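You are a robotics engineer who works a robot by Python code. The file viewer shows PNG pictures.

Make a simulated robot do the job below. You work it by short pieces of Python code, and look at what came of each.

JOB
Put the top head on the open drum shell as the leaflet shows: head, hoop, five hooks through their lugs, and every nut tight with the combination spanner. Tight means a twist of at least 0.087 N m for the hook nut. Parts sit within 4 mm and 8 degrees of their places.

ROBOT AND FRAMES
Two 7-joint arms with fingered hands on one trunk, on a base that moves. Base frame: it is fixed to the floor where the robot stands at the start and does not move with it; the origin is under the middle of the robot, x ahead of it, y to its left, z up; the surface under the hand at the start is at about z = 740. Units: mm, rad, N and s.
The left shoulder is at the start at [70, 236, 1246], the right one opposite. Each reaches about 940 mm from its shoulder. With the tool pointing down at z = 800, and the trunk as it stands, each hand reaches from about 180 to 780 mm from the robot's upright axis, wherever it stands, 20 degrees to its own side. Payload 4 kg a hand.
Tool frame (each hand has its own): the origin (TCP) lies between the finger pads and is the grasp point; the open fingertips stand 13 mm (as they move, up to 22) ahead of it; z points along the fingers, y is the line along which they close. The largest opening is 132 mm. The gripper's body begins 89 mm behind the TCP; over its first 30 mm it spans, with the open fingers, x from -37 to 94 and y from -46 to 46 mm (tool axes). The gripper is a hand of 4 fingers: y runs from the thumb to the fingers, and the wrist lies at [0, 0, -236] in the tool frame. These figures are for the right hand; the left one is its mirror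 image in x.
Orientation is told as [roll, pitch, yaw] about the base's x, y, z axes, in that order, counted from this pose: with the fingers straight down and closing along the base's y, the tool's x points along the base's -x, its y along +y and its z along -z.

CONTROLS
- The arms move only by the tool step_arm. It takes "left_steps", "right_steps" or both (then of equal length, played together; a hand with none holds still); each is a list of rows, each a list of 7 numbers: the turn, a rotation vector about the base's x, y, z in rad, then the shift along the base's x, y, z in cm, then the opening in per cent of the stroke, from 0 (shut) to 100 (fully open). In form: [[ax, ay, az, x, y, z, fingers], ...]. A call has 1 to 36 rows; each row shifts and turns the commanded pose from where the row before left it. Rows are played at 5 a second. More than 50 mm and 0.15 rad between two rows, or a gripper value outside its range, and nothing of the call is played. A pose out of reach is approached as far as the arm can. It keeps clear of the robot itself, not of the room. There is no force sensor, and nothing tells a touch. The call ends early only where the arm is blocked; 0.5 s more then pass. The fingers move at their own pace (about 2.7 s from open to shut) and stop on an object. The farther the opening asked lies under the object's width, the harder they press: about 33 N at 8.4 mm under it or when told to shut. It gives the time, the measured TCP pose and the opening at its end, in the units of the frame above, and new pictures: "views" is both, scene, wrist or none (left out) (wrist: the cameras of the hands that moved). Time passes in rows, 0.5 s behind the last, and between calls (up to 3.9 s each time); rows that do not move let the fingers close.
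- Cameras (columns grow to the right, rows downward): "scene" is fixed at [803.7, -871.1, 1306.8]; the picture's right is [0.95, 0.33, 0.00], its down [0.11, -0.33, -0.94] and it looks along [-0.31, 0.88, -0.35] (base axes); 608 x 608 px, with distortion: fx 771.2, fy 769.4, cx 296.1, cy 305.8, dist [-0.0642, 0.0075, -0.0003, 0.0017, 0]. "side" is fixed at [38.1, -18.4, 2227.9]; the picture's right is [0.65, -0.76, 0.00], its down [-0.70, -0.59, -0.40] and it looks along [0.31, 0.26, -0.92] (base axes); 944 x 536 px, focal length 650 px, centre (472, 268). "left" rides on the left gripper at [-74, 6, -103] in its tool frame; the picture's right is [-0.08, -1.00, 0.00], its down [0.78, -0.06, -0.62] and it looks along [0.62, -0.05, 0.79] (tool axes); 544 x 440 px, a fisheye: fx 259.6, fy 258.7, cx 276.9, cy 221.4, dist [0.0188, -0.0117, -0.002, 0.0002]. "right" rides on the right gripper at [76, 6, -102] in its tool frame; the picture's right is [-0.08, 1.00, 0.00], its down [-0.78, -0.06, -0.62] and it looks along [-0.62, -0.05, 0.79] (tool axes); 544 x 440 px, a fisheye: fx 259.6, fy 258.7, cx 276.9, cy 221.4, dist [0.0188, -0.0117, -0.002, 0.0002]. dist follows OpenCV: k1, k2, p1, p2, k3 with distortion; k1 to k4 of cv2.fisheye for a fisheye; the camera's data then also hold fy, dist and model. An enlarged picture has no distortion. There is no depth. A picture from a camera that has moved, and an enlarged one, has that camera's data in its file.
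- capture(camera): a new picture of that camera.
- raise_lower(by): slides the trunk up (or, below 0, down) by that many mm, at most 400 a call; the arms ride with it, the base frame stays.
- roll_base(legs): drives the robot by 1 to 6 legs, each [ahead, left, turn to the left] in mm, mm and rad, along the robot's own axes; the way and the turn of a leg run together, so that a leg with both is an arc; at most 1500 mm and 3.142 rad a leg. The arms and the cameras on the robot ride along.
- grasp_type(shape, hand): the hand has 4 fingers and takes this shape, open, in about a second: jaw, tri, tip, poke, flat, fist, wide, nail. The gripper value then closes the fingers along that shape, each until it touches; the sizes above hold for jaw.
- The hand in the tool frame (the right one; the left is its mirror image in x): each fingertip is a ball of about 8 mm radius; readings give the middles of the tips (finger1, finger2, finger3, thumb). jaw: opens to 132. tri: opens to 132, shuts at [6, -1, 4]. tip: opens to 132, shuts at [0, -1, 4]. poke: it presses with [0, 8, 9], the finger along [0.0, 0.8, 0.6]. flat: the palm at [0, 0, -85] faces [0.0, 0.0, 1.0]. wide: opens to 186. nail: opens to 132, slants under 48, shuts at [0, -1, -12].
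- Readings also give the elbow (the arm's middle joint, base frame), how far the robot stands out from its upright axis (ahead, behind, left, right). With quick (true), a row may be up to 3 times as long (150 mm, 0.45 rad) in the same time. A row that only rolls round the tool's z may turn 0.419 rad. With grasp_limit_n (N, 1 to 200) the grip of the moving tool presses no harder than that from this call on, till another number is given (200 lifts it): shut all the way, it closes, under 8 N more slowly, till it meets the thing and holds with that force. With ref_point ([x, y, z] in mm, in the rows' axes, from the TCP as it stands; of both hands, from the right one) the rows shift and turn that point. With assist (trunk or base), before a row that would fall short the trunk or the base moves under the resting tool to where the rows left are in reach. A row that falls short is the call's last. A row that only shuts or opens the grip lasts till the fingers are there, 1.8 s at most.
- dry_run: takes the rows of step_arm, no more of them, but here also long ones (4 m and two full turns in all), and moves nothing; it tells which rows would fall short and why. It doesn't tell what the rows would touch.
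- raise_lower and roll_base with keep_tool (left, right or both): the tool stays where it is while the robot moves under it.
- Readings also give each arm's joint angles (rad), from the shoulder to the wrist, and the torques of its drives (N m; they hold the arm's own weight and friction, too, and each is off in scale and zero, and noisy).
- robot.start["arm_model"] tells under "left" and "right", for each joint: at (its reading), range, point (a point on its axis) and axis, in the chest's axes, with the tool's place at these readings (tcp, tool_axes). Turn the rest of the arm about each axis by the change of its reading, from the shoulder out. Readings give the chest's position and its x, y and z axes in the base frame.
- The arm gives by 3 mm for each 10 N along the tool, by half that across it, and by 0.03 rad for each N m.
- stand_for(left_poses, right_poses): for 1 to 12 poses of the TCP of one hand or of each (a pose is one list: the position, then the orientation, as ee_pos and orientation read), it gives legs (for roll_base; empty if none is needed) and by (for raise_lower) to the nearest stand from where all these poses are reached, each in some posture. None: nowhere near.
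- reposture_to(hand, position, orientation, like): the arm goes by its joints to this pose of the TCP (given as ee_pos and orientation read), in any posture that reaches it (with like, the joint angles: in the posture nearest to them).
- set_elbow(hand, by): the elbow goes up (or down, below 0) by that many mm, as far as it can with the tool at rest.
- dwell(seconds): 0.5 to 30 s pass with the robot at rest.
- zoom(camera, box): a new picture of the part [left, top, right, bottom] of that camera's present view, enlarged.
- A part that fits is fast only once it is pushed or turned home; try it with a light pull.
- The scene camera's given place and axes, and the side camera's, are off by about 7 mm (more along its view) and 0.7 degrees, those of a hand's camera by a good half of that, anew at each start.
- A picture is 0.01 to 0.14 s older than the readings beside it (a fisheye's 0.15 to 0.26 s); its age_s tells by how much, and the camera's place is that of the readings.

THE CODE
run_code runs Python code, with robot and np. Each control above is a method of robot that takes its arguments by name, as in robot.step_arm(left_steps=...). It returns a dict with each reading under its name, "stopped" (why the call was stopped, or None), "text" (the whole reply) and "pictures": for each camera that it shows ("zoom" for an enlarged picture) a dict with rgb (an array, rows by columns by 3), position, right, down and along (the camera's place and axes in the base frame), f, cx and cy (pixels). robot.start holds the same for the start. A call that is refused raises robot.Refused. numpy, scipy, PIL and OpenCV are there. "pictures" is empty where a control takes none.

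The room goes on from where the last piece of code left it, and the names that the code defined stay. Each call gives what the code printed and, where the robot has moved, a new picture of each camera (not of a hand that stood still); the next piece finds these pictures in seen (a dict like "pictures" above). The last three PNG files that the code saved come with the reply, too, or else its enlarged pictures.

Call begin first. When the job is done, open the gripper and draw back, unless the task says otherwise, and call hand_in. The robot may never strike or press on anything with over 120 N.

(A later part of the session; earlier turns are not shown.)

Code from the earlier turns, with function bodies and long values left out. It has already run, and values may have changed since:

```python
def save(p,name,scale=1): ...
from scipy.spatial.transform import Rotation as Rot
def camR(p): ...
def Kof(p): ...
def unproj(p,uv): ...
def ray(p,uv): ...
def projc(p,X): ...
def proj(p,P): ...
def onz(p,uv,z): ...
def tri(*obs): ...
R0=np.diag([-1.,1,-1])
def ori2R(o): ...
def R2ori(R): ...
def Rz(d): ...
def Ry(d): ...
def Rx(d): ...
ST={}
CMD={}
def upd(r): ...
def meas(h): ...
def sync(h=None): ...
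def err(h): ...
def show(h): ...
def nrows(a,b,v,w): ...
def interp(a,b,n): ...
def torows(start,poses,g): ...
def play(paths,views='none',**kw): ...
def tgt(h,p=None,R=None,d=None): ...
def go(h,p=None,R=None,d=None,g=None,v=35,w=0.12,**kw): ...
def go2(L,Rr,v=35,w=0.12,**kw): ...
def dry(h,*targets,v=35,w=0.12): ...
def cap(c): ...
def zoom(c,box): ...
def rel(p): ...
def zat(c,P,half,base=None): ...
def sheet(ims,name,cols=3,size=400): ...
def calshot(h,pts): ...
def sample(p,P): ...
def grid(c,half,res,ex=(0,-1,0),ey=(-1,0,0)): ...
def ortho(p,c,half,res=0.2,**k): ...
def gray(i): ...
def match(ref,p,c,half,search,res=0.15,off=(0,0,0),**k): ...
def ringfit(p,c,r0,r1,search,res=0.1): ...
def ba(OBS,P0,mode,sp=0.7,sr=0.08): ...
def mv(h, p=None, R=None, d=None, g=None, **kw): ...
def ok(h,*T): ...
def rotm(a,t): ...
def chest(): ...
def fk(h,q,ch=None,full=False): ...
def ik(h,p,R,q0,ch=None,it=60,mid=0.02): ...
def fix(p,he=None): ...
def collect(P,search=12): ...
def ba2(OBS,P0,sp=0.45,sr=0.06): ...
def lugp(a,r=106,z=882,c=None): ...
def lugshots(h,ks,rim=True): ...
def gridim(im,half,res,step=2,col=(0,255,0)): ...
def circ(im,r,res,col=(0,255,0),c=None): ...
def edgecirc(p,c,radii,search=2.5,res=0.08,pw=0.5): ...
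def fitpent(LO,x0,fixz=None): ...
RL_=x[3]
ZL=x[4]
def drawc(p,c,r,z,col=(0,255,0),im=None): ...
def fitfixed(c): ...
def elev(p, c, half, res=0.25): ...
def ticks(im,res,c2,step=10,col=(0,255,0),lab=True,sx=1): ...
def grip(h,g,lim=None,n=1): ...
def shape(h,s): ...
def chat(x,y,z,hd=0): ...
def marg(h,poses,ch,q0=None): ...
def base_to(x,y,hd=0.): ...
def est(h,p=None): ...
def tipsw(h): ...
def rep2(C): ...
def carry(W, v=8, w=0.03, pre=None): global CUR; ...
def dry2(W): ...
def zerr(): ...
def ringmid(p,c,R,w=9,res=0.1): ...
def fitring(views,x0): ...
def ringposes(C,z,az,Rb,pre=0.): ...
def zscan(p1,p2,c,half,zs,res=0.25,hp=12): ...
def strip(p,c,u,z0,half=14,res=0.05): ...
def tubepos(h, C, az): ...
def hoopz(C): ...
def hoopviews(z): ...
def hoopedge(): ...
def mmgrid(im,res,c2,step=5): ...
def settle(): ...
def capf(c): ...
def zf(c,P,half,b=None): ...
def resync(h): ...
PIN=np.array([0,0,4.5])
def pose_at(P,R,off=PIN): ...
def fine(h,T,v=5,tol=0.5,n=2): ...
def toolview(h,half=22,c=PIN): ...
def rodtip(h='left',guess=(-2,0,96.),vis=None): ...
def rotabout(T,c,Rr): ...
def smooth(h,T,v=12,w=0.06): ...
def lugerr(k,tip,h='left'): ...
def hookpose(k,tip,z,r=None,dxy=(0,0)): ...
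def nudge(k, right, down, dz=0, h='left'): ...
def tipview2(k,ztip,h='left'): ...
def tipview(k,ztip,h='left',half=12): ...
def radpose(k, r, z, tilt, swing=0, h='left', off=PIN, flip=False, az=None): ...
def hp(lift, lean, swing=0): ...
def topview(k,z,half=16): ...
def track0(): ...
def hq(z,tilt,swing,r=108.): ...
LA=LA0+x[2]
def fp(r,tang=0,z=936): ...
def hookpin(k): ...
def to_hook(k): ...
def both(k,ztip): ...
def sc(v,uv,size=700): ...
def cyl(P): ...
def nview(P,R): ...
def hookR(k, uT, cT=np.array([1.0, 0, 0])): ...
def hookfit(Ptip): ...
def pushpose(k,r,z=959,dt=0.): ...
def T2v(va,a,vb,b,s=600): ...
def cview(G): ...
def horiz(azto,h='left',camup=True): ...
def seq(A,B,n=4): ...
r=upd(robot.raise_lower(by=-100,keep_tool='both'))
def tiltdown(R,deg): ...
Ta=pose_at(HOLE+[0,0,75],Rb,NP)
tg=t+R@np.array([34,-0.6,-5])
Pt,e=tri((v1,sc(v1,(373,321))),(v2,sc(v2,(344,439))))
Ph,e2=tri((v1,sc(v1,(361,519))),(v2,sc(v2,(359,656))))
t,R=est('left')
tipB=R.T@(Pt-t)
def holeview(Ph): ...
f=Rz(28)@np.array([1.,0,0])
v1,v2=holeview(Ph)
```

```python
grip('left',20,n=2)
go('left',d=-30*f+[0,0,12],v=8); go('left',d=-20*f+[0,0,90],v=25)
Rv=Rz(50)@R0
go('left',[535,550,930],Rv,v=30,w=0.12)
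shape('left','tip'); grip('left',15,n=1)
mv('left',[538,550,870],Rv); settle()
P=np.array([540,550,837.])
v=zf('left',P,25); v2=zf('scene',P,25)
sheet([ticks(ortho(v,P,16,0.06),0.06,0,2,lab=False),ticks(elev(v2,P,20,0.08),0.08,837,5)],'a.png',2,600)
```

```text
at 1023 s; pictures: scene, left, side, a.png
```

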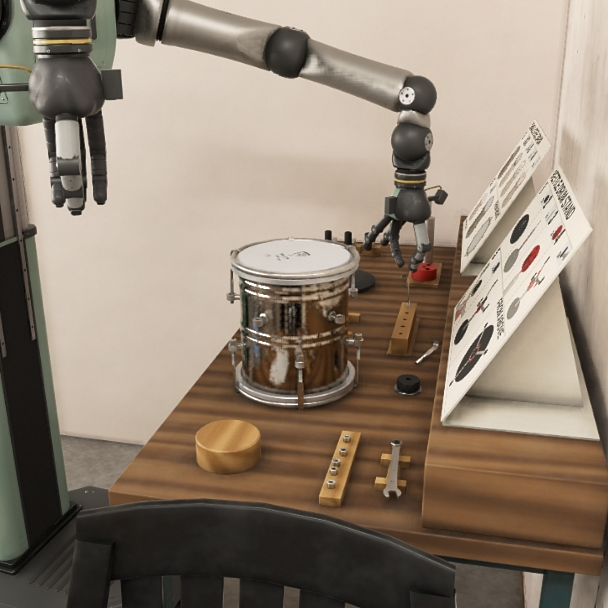

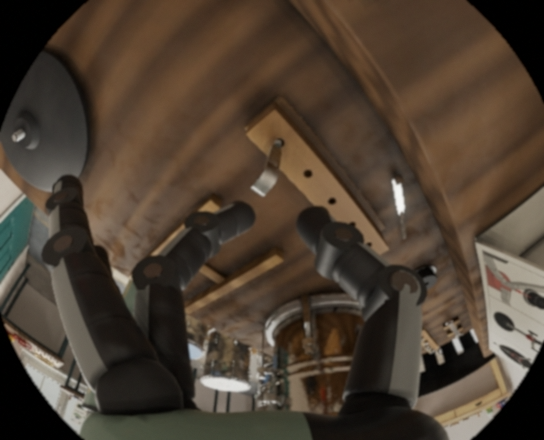

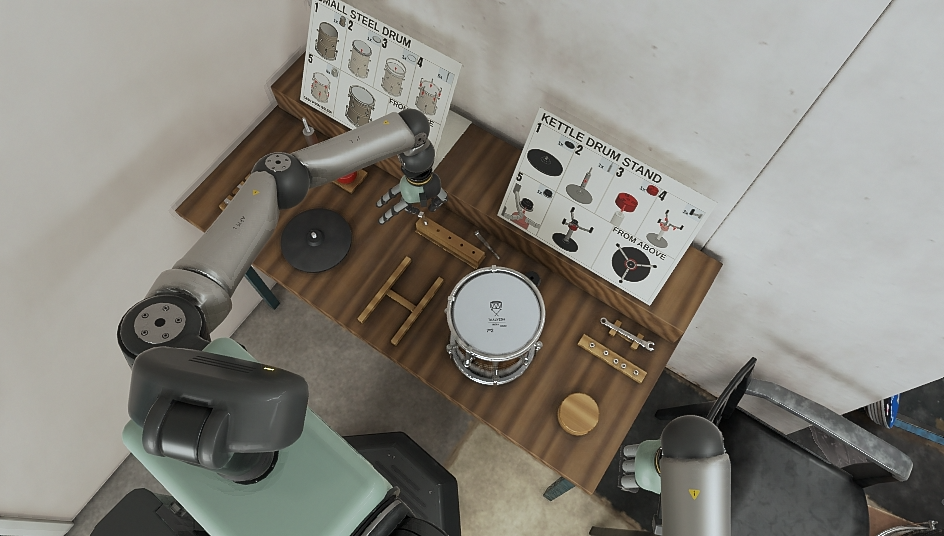

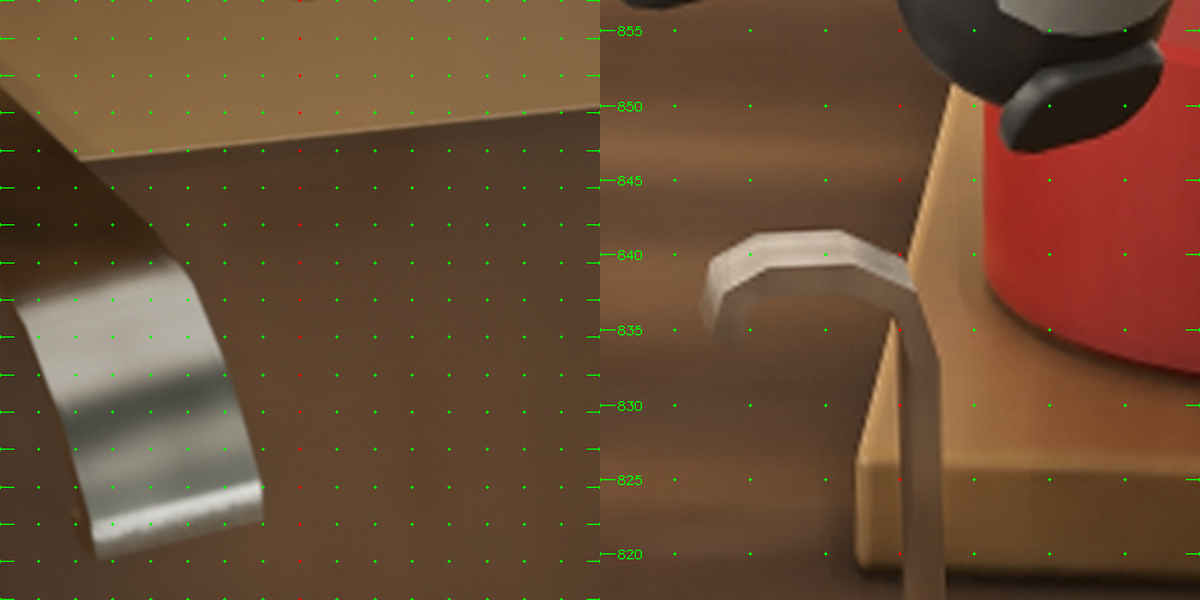

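```python
Rn=Rz(194)@R0@Rx(-2); AP4=np.array([532.5,557.5,838.])
mv('left',d=[0,0,60]); go('left',[535,555,930],Rz(120)@R0,v=40,w=0.14); go('left',[532.5,557.5,900],Rn,v=40,w=0.14); grip('left',13,n=1); resync('left')
print(fine('left',pose_at(AP4+[0,0,12],Rn),v=10))
v=zf('left',AP4,22); im=ticks(ortho(v,AP4,14,0.07,ex=-Rn[:,1],ey=Rn[:,0]),0.07,0,2,lab=False)
v2=zf('scene',AP4+[0,0,10],30)
sheet([im,ticks(elev(v2,AP4+[0,0,5],20,0.08),0.08,843,5)],'a.png',2,520)
```

```text
[ 0.209  0.217 -0.614]
at 1033 s; pictures: scene, left, side, a.png
```

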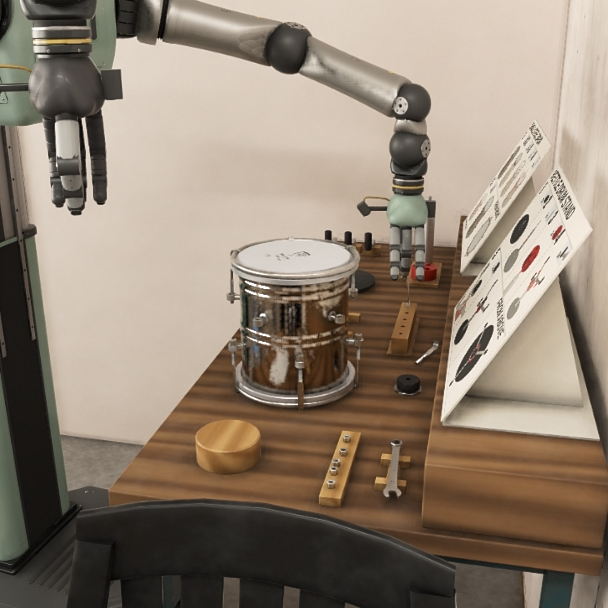

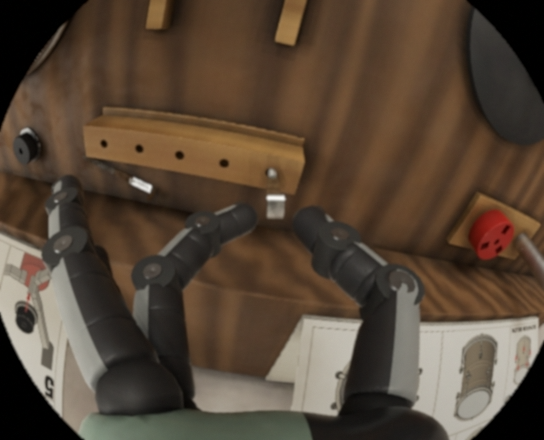

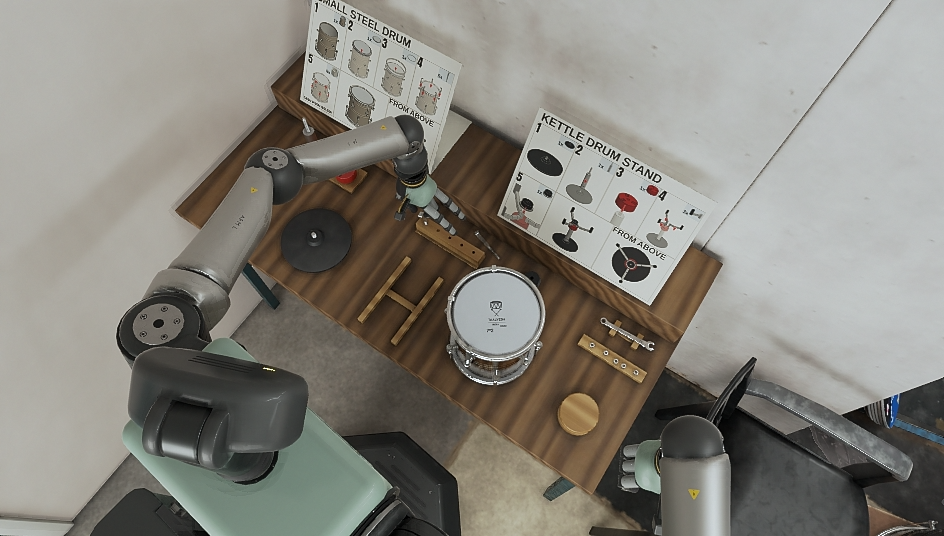

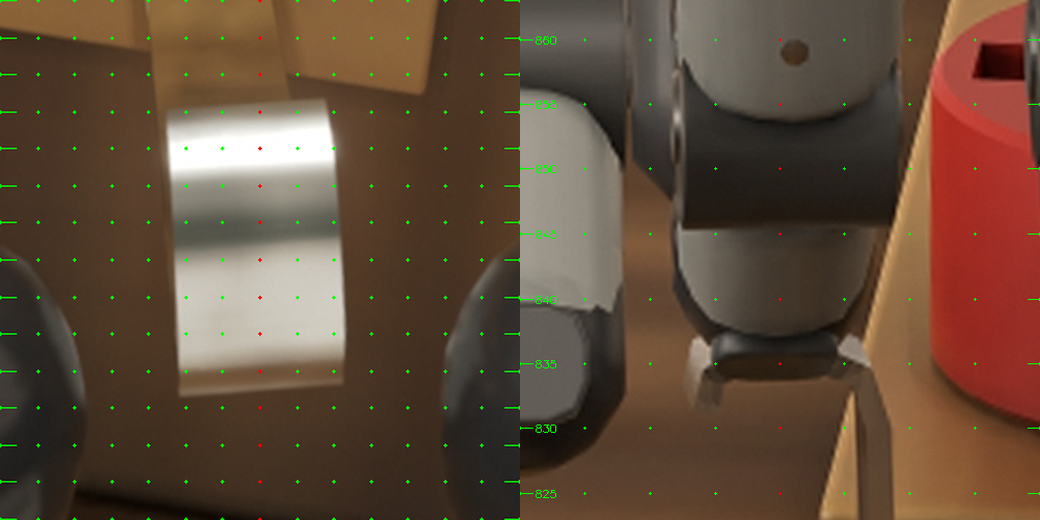

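```python
Rn=Rz(197)@R0@Rx(-2); Pn=AP4+0.9*Rn[:,0]+0.6*Rn[:,1]; Pn[2]=833.3
print(fine('left',pose_at(Pn,Rn),v=4))
va=toolview('left',18)
grip('left',4.6,lim=4,n=3); print(ST['left_grip_width'],ST['left_fingertips'])
vb=toolview('left',18)
smooth('left',tgt('left',d=[0,0,10]),v=4)
p,R=CMD['left']
play({'left':[(p+[0,0,4*(i%2)],R) for i in range(1,7)]})
play({'left':[(p+[2*((i%2)*2-1),2*((i//2%2)*2-1),0],R) for i in range(1,7)]+[(p,R)]}); upd(robot.dwell(seconds=5))
vc=toolview('left',18); print(ST['left_grip_width']); t=est('left')[0]
v2=zf('scene',t+[0,0,-35],55)
sheet([va,vb,vc,ticks(elev(v2,t+[0,0,-35],50,0.15),0.15,t[2]-35,5)],'a.png',4,480); print(t)
```

```text
[-0.061 -0.269 -0.304]
5.3 [[-22.7, 90.9, -2.8], [-0.3, 7.1, 4.0], [23.1, 90.8, -3.0], [-0.3, -9.2, 1.7]]
4.9
[533.179 556.97  846.393]
at 1049 s; pictures: scene, left, side, a.png
```

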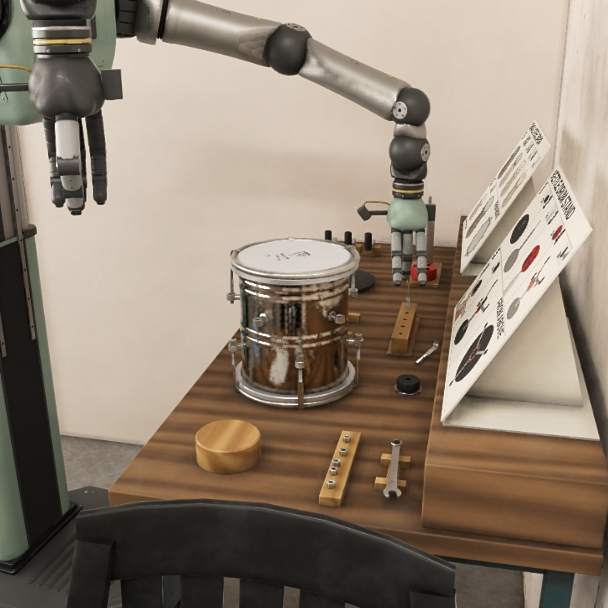

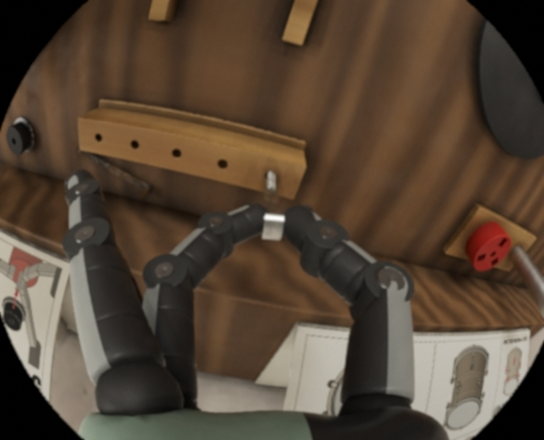

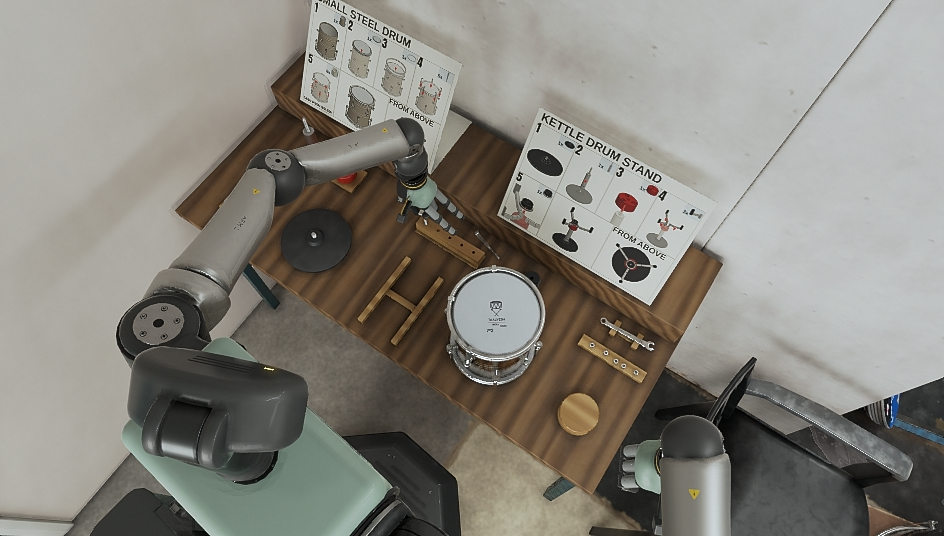

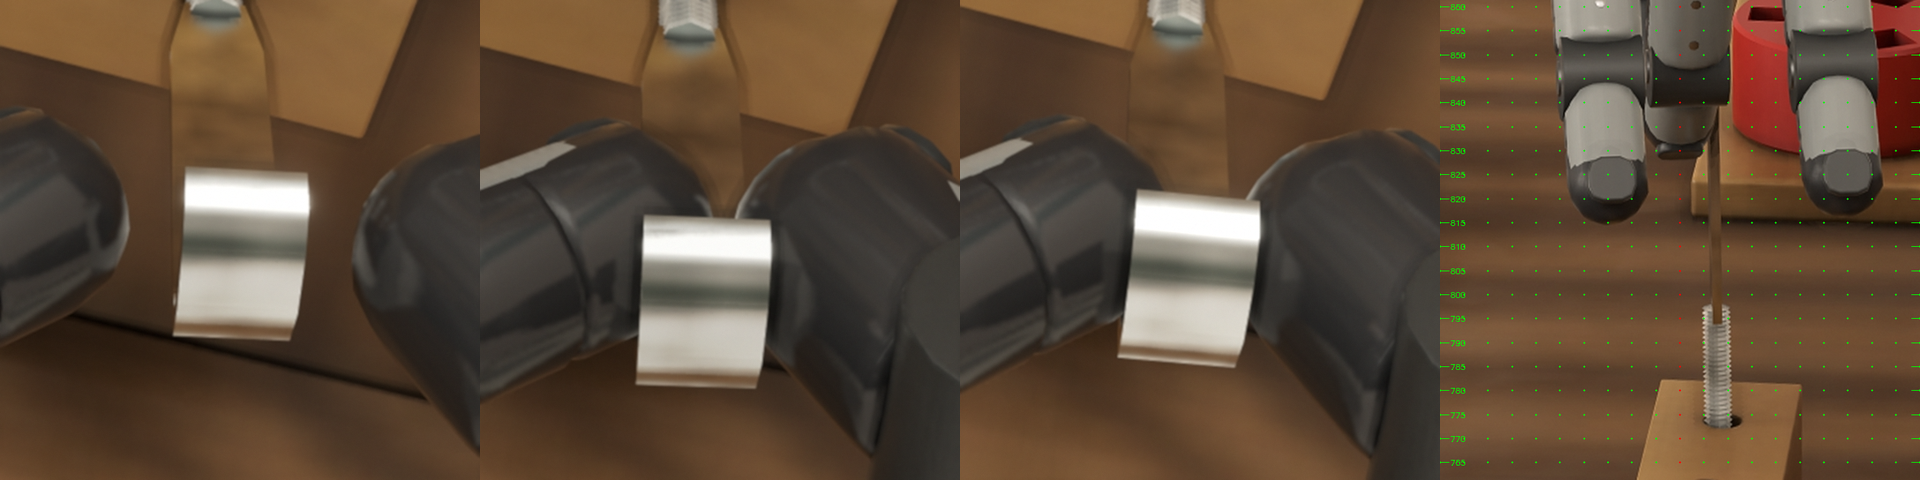

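```python
print(ST['left_fingertips'],ST['left_grip_width'])
upd(robot.dwell(seconds=10)); print(ST['left_fingertips'],ST['left_grip_width'])
smooth('left',tgt('left',d=[0,0,10]),v=4); print(ST['left_fingertips'],ST['left_grip_width'])
vd=toolview('left',18); t=est('left')[0]
v2=zf('scene',t+[0,0,-35],55)
sheet([vc,vd,ticks(elev(v2,t+[0,0,-35],50,0.15),0.15,t[2]-35,5)],'a.png',3,480); print(t)
```

```text
[[-23.6, 97.2, -7.8], [0.6, 9.6, 5.2], [22.9, 96.8, -7.0], [0.2, -11.6, 4.1]] 4.9
[[-23.6, 97.2, -7.8], [0.6, 9.6, 5.2], [22.9, 96.8, -7.0], [0.2, -11.6, 4.1]] 4.9
[[-23.6, 97.2, -7.8], [0.6, 9.6, 5.2], [22.9, 96.8, -7.0], [0.2, -11.6, 4.1]] 4.9
[532.705 556.541 856.943]
at 1061 s; pictures: scene, left, side, a.png
```

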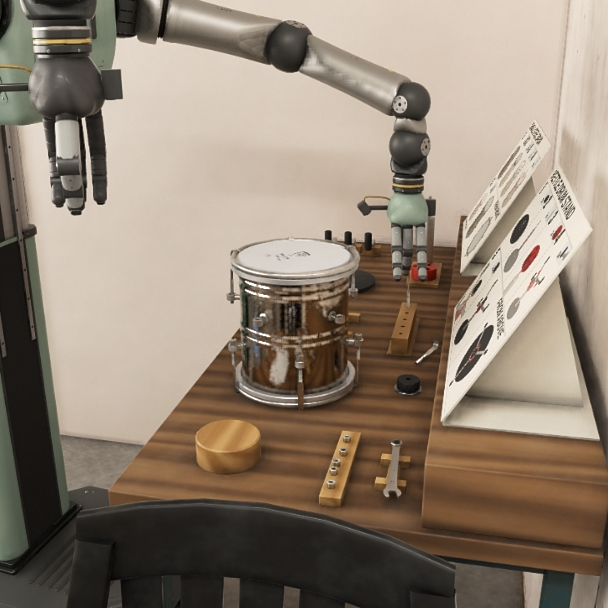

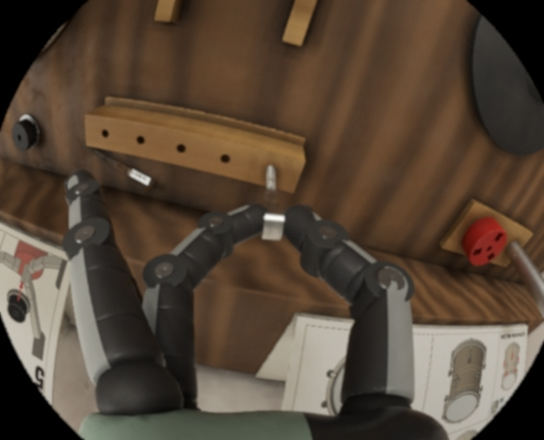

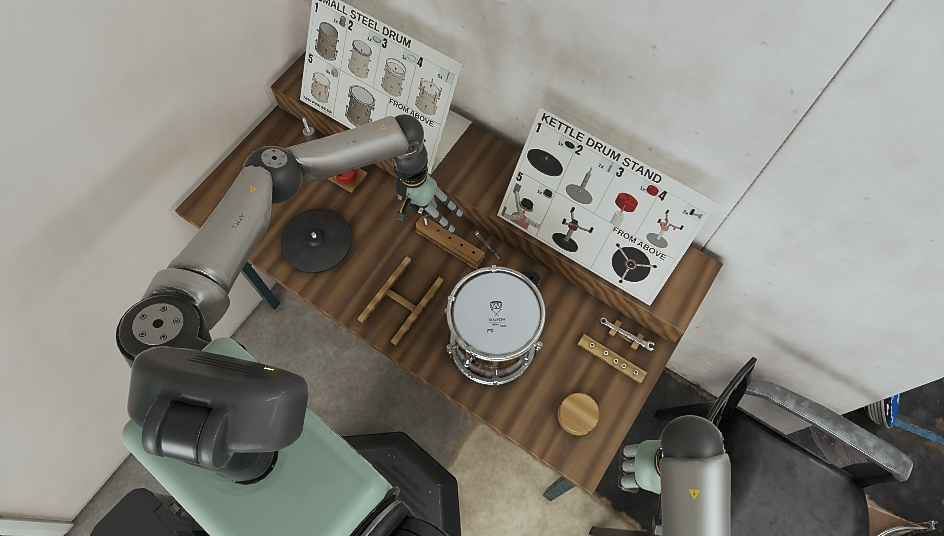

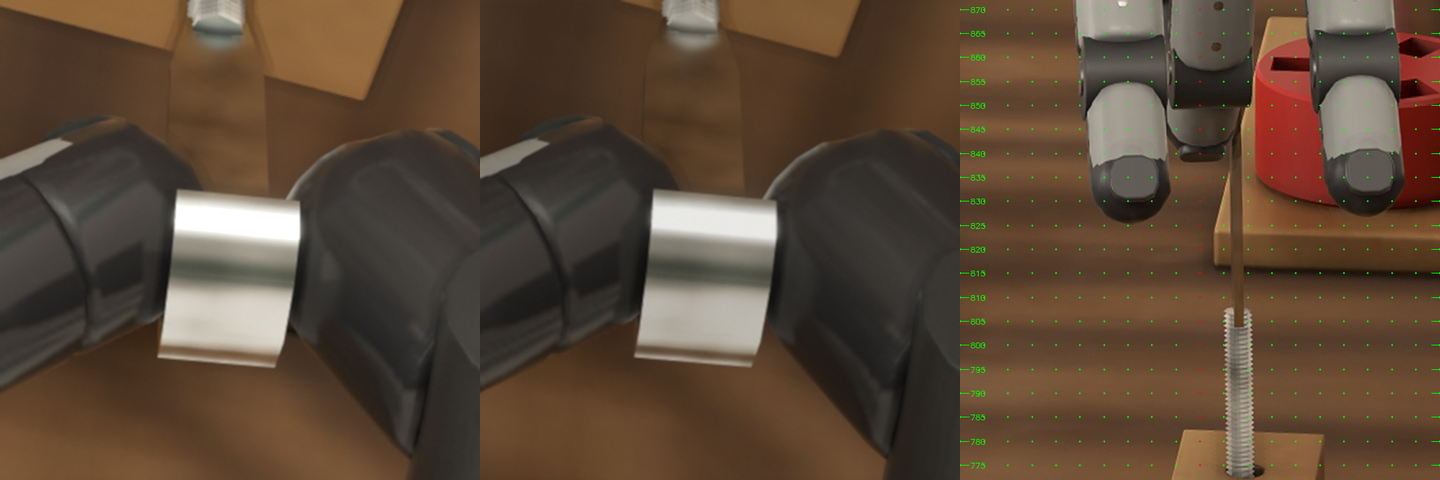

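```python
tipN=np.array([6.8,-2.5,90.])
def nestpose(k,tip,z,r=None,yaw=0.):
    return pose_at(lugp(LA[k],RL_ if r is None else r,z),Rz(LA[k]+yaw)@R0@Rx(-2),tip)
A1=tgt('left',[533,556,1080]); A2=nestpose(1,tipN,990,r=112); A3=nestpose(1,tipN,915,r=110); A4=nestpose(1,tipN,842)
print(ok('left',A1,A2,A3,A4))
smooth('left',tgt('left',d=[0,0,25]),v=5); print(ST['left_grip_width'])
smooth('left',A1,v=18); smooth('left',A2,v=18,w=0.08); smooth('left',A3,v=10); print(ST['left_grip_width'])
L=lugp(LA[1],RL_,ZL)
vF=zf('left',L+[0,0,15],25); vE=zf('scene',L+[0,0,15],30)
sheet([vF,vE],'a.png',2,700)
```

```text
True
4.9
5.1
at 1079 s; pictures: scene, left, side, a.png
```

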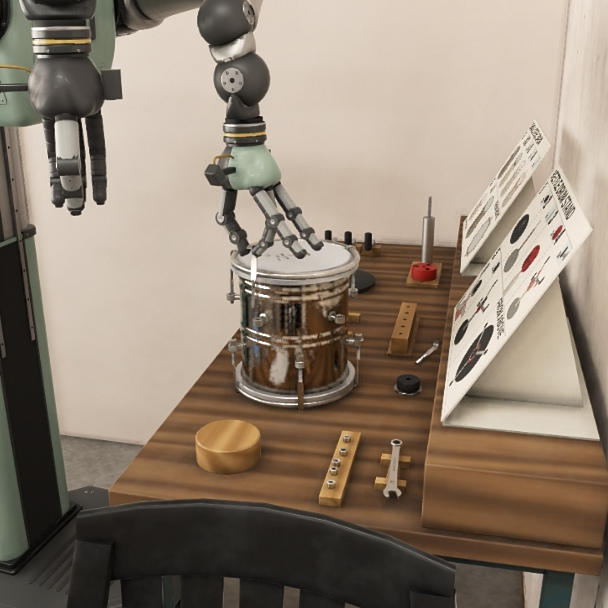

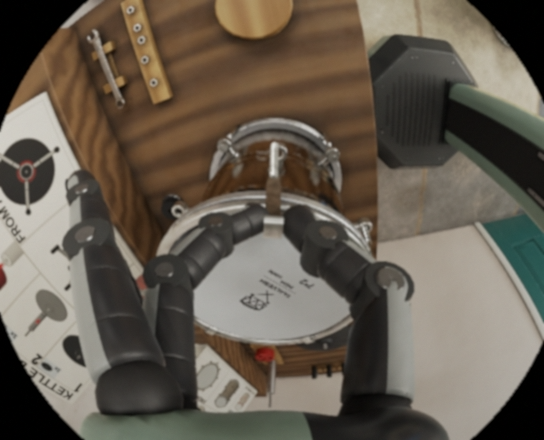

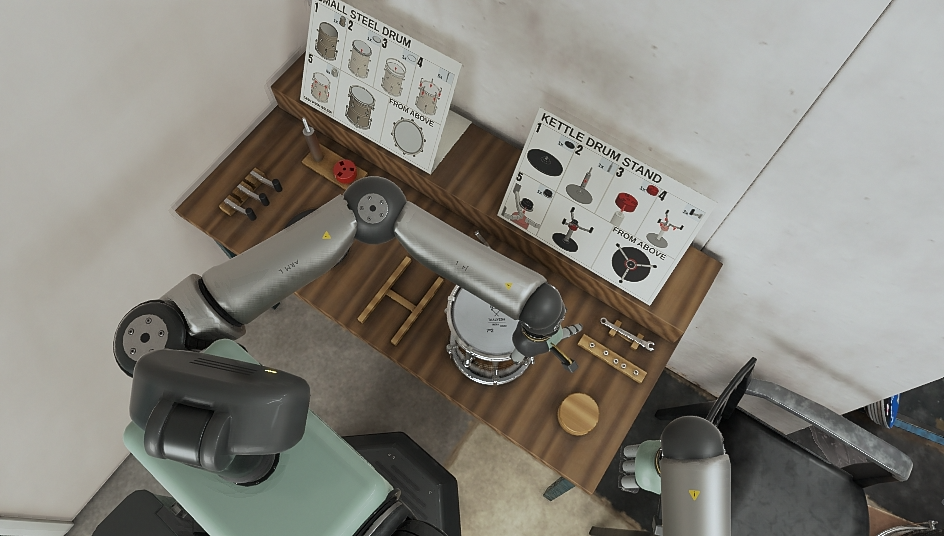

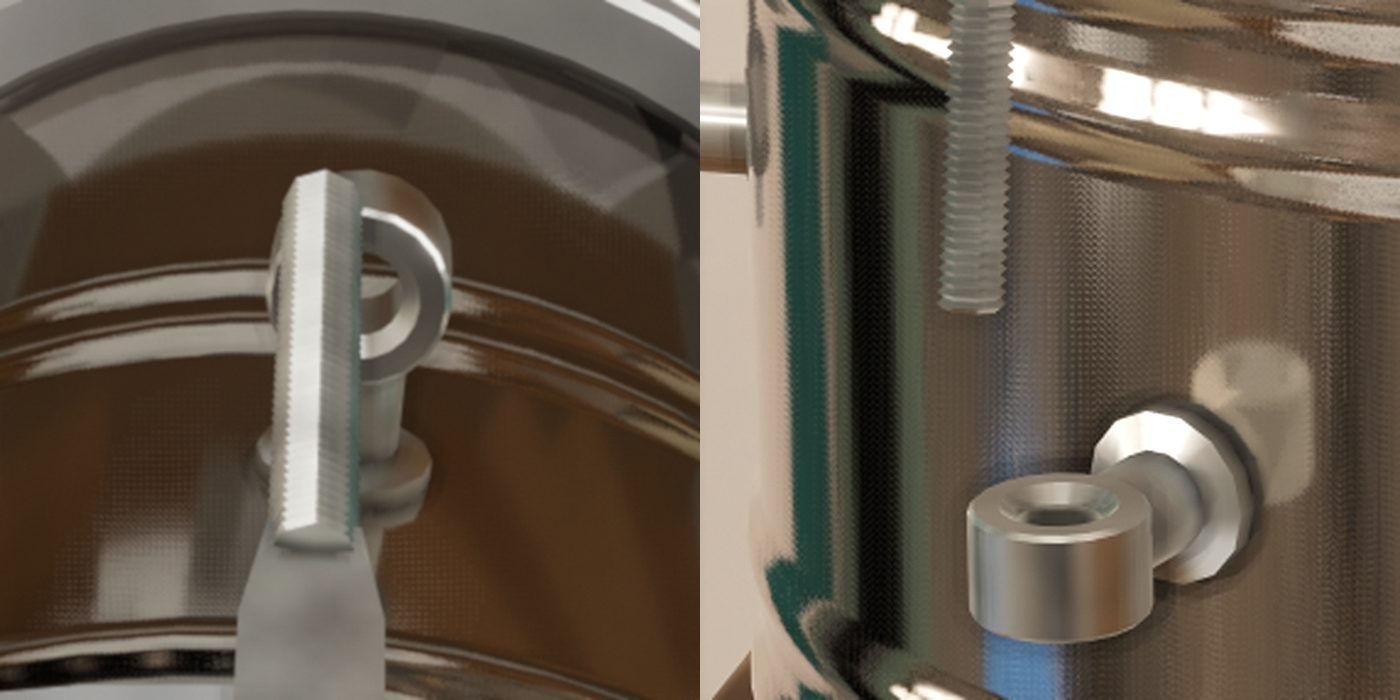

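```python
Ptip,e=tri((vF,sc(vF,(323,203))),(vE,sc(vE,(272,303)))); print('tip',Ptip,e,cyl(Ptip))
Pl,e=tri((vF,sc(vF,(361,298))),(vE,sc(vE,(360,503)))); print('lug',Pl,e,cyl(Pl),L)
t,R=est('left'); tipN=R.T@(Ptip-t); print(tipN,cyl(t)); show('left')
save(toolview('left',18),'a.png')
```

```text
tip [394.227 110.838 914.732] [0.31, 0.31] [123.638 259.573 914.732]
lug [394.304 128.617 889.98 ] [0.33, 0.33] [106.185 257.878 889.98 ] [394.507 128.046 889.131]
[-7.03   1.547 89.549] [ 116.308  257.274 1004.141]
left pos [ 390.8  118.5 1004. ] ori [   2.12    -0.172 -101.929] w 5.1 err [-0.987  0.201 -1.032] [-0.193 -0.082  0.022] q [ 1.763 -0.208 -1.936  1.307 -1.208  0.248  2.897]
at 1079 s; pictures: a.png
```

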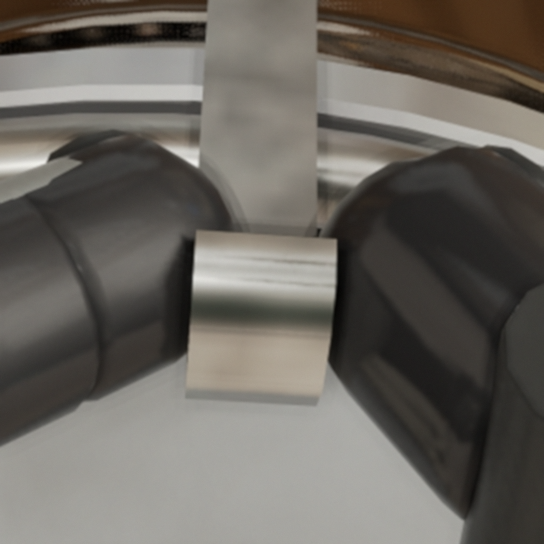

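```python
resync('left'); p,R=CMD['left']; cb=p+R@PIN
w1=Rz(LA[1])@np.array([0,1.,0]); u1=Rz(LA[1])@np.array([1.,0,0])
def pitch(T,deg,k=1):
    w=Rz(LA[k])@np.array([0,1.,0]); return rotabout(T,T[0]+T[1]@PIN,Rot.from_rotvec(w*np.radians(deg)).as_matrix())
Tp=pitch(CMD['left'],12); print(Tp[1][:,2]@u1,ok('left',Tp))
smooth('left',Tp,w=0.02)
vF=zf('left',L+[0,0,15],25); vE=zf('scene',L+[0,0,15],30)
sheet([vF,vE],'a.png',2,700)
```

```text
-0.20485005768800874 True
at 1083 s; pictures: scene, left, side, a.png
```

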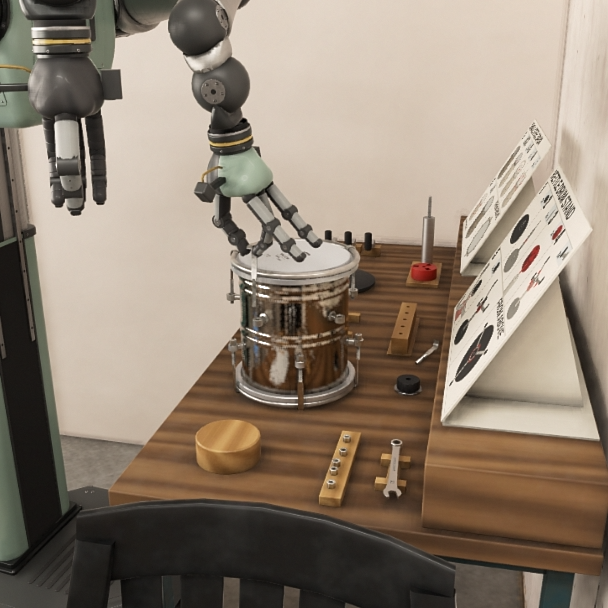

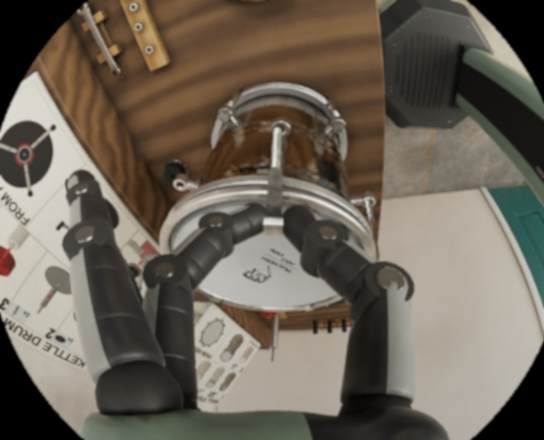

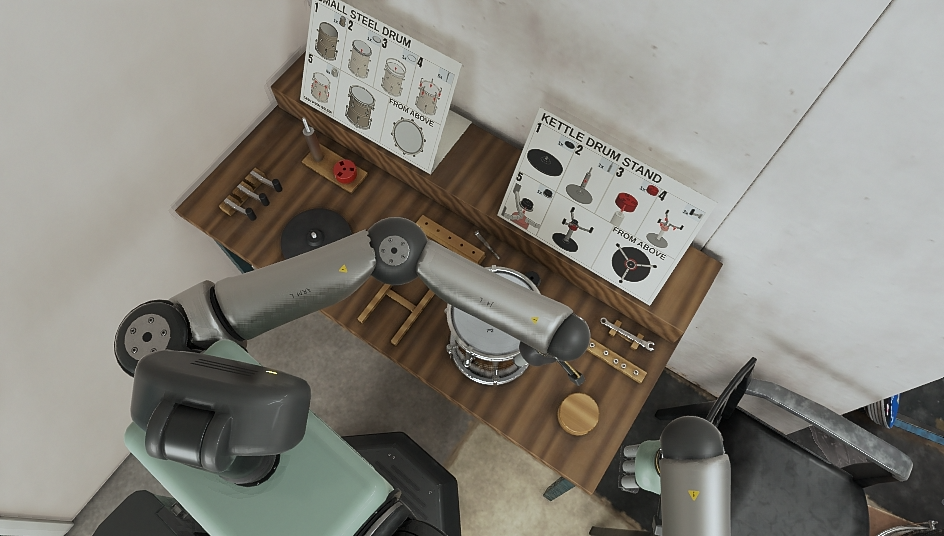

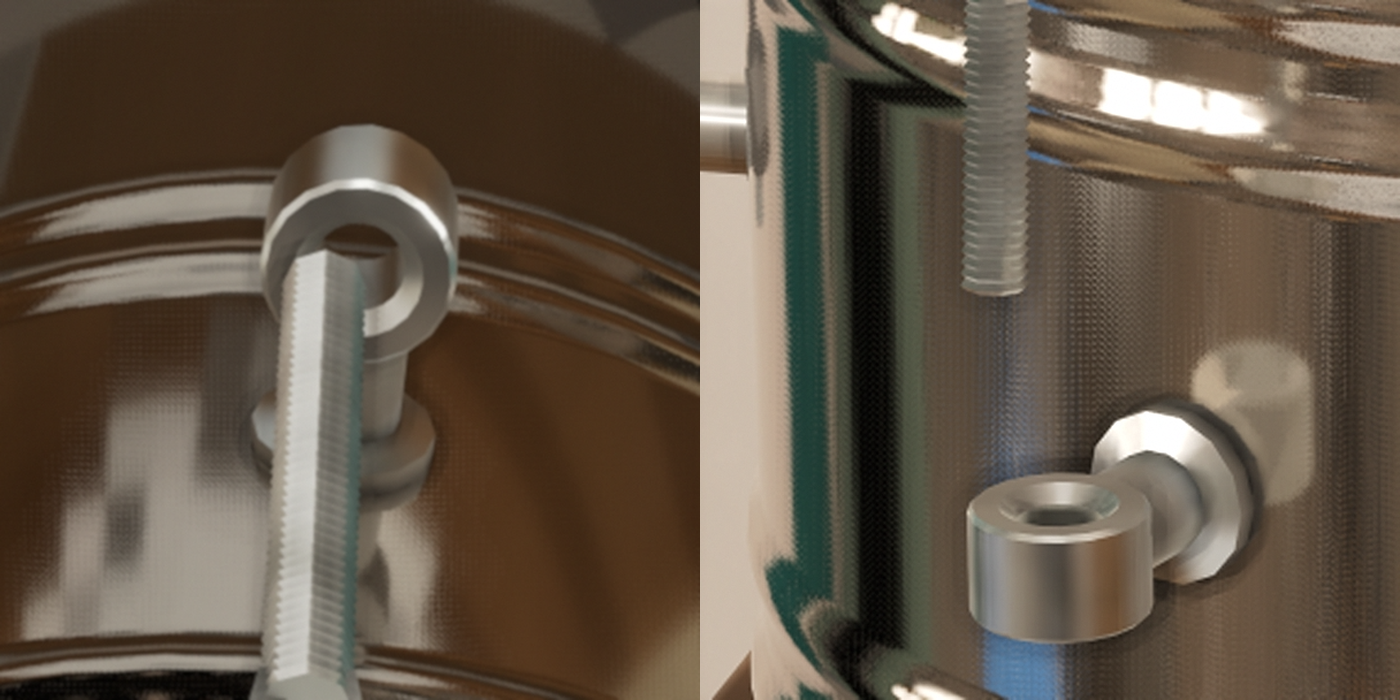

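```python
def ballpose(k,r,z,yaw,pit=0.,dt=0.):
    w=Rz(LA[k])@np.array([0,1.,0]); R=Rot.from_rotvec(w*np.radians(pit)).as_matrix()@Rz(LA[k]+yaw)@R0@Rx(-2)
    return pose_at(lugp(LA[k],r,z)+dt*w,R)
B=[ballpose(1,128,1003,y) for y in (0,-60,-120,-180)]+[ballpose(1,114,995,-180,-15),ballpose(1,110,968,-180,-15)]
print(ok('left',*B))
Rv=Rz(208)@Ry(60)@Rz(180)@R0; Tv=(L+135*(Rz(208)@np.array([1.,0,0]))+[0,0,5],Rv)
print(Tv[0],Rv[:,2],Rv[:,0],ok('right',(Tv[0]+[0,-60,120],Rv),Tv))
```

```text
True
right hand would fall short: row 1, 2 (row 1: joint 3, 4, 5 at its end (1 is at the shoulder); short by 93.0 mm and 0.454 rad; another posture of the arm reaches the last pose; with assist the robot looks for a place from which the rows are in reach)
right fingertips at the last pose, as now bent (base frame): [[260.0, 80.0, 871.0], [270.0, 86.0, 891.0], [280.0, 91.0, 911.0], [289.0, 47.0, 892.0]]
[275.309  64.667 894.131] [ 0.765  0.407 -0.5  ] [-0.441 -0.235 -0.866] False
at 1083 s; pictures: scene, side
```

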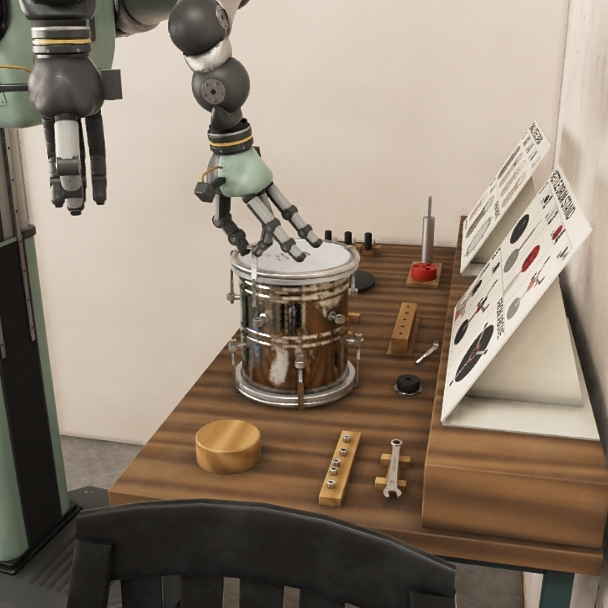

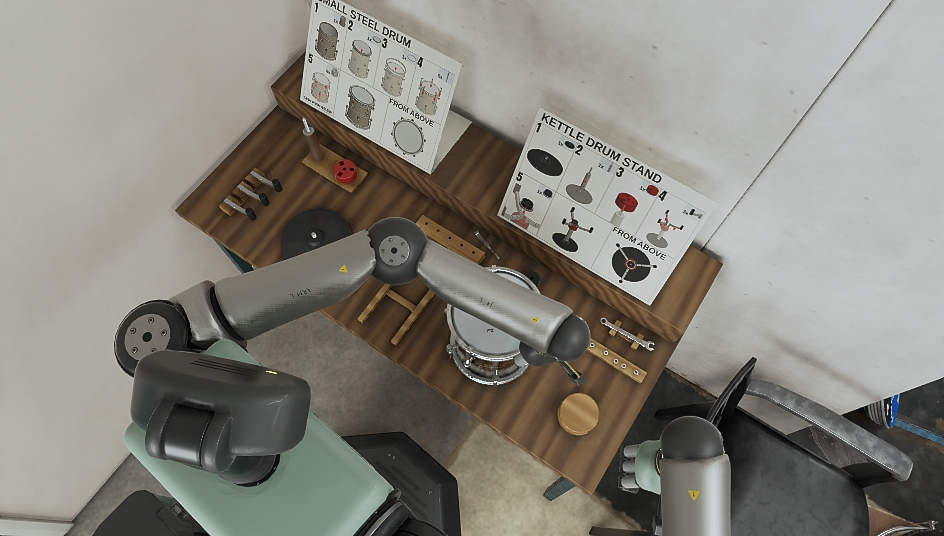

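```python
def viewpose(P,az,tilt,dist,dz,h='right'):
    R=Rz(az)@Ry(tilt)@Rz(180 if h=='right' else 0)@R0
    return (np.array(P)+dist*(Rz(az)@np.array([1.,0,0]))+[0,0,dz],R)
for az,tl,d,dz in [(225,25,130,-30),(230,20,120,-40),(235,30,130,-30)]:
    Tv=viewpose(L,az,tl,d,dz); print(az,Tv[0],ok('right',(Tv[0]+[0,-40,120],Tv[1]),Tv))
```

```text
225 [302.583  36.122 859.131] True
230 [317.372  36.12  849.131] True
235 [319.942  21.556 859.131] True
at 1083 s; pictures: scene, side
```

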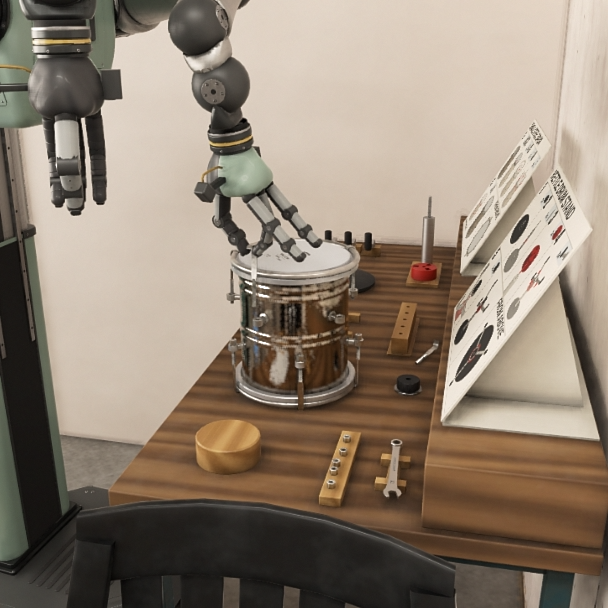

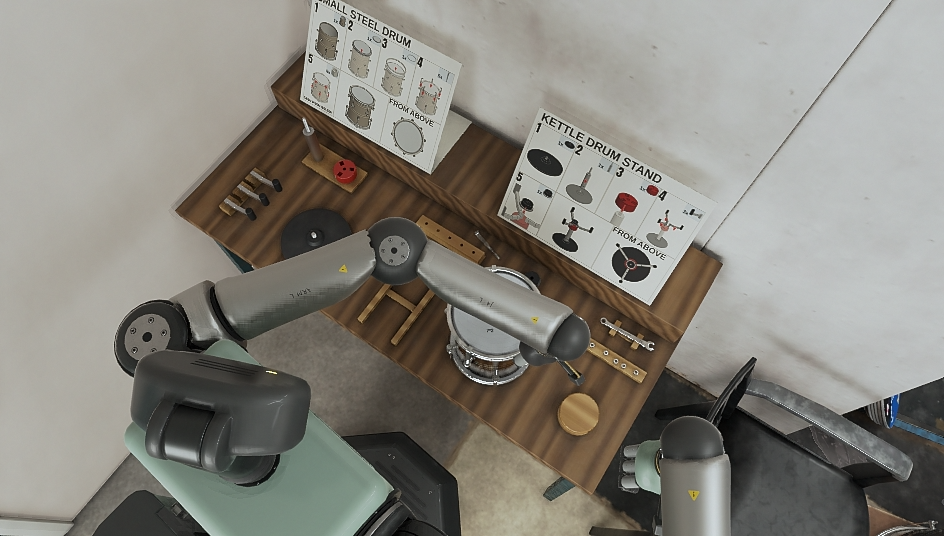

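```python
for T in B[:4]: smooth('left',T,v=6,w=0.07)
smooth('left',ballpose(1,116,995,-180,-15),v=4,w=0.04); print(ST['left_grip_width'])
Tv=viewpose(L,225,25,130,-30)
mv('right',Tv[0]+[0,-40,120],Tv[1],g=45); go('right',*Tv)
vF=zf('right',L+[0,0,10],25); vE=zf('scene',L+[0,0,10],25)
sheet([vF,vE],'a.png',2,700)
```

```text
5.1
at 1105 s; pictures: scene, right, left, side, a.png
```

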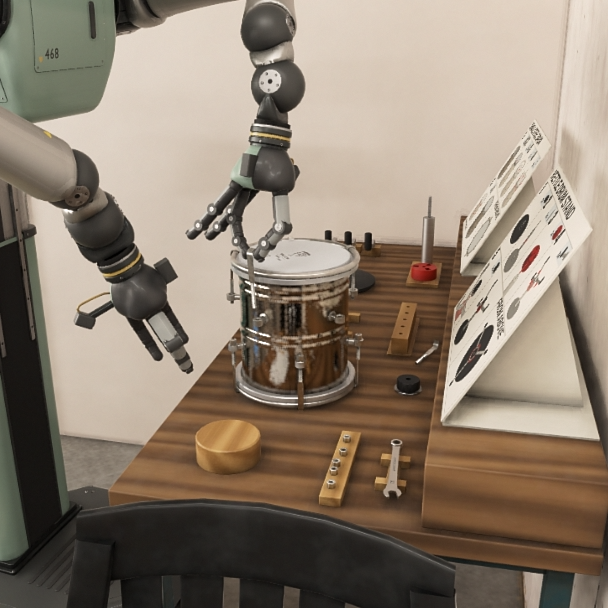

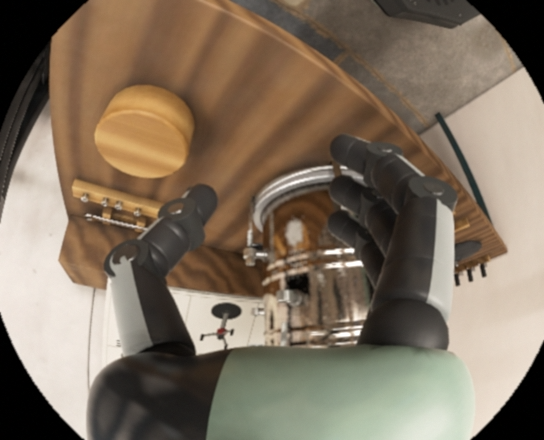

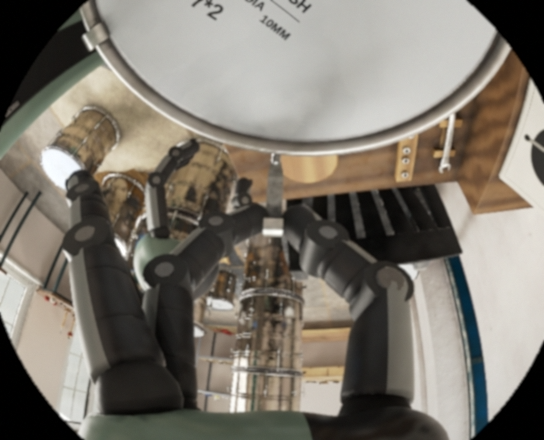

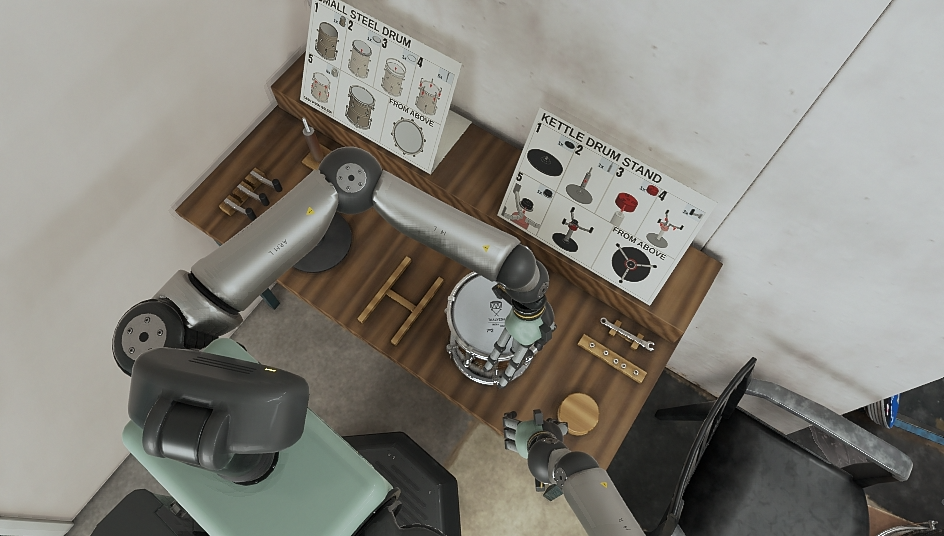

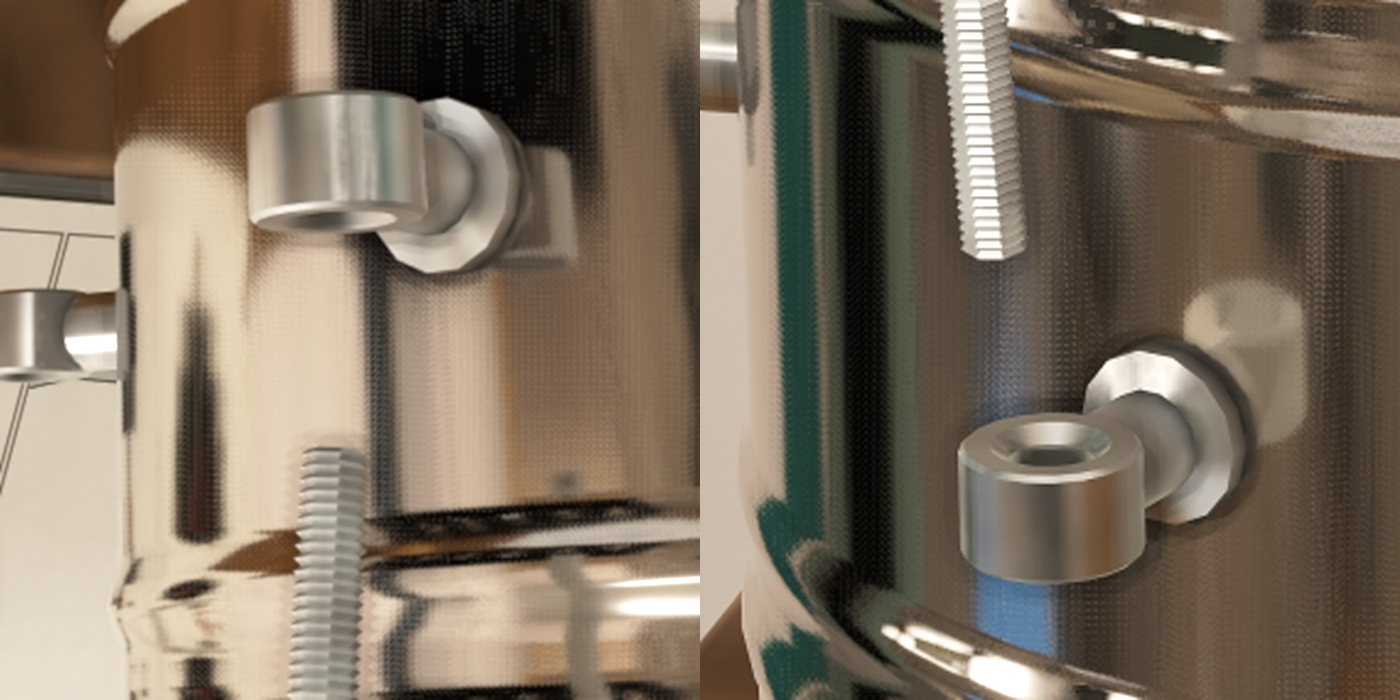

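```python
Ptip,e=tri((vF,sc(vF,(333,450))),(vE,sc(vE,(293,252)))); print('tip',Ptip,e,cyl(Ptip))
Pl,e=tri((vF,sc(vF,(339,219))),(vE,sc(vE,(350,443)))); print('lug',Pl,e,cyl(Pl))
t,R=est('left'); print('ball',cyl(t+R@PIN),(t+R@PIN)-Ptip)
resync('left'); smooth('left',tgt('left',d=Pl-Ptip+[0,0,4]),v=3)
def two(P,half=12,cams=('right','scene')):
    return [ticks(elev(zf(c,P,half+4),P,half,half/250),half/250,P[2],2) for c in cams]
sheet(two(Pl),'a.png',2,600); t,R=est('left'); print('ball',cyl(t+R@PIN))
```

```text
tip [391.915 123.561 908.991] [0.09, 0.09] [111.637 257.224 908.991]
lug [394.695 128.204 889.855] [0.33, 0.33] [106.508 258.13  889.855]
ball [116.381 258.358 995.282] [ 1.202 -5.113 86.291]
ball [110.84  259.507 981.032]
at 1107 s; pictures: scene, left, side, a.png
```

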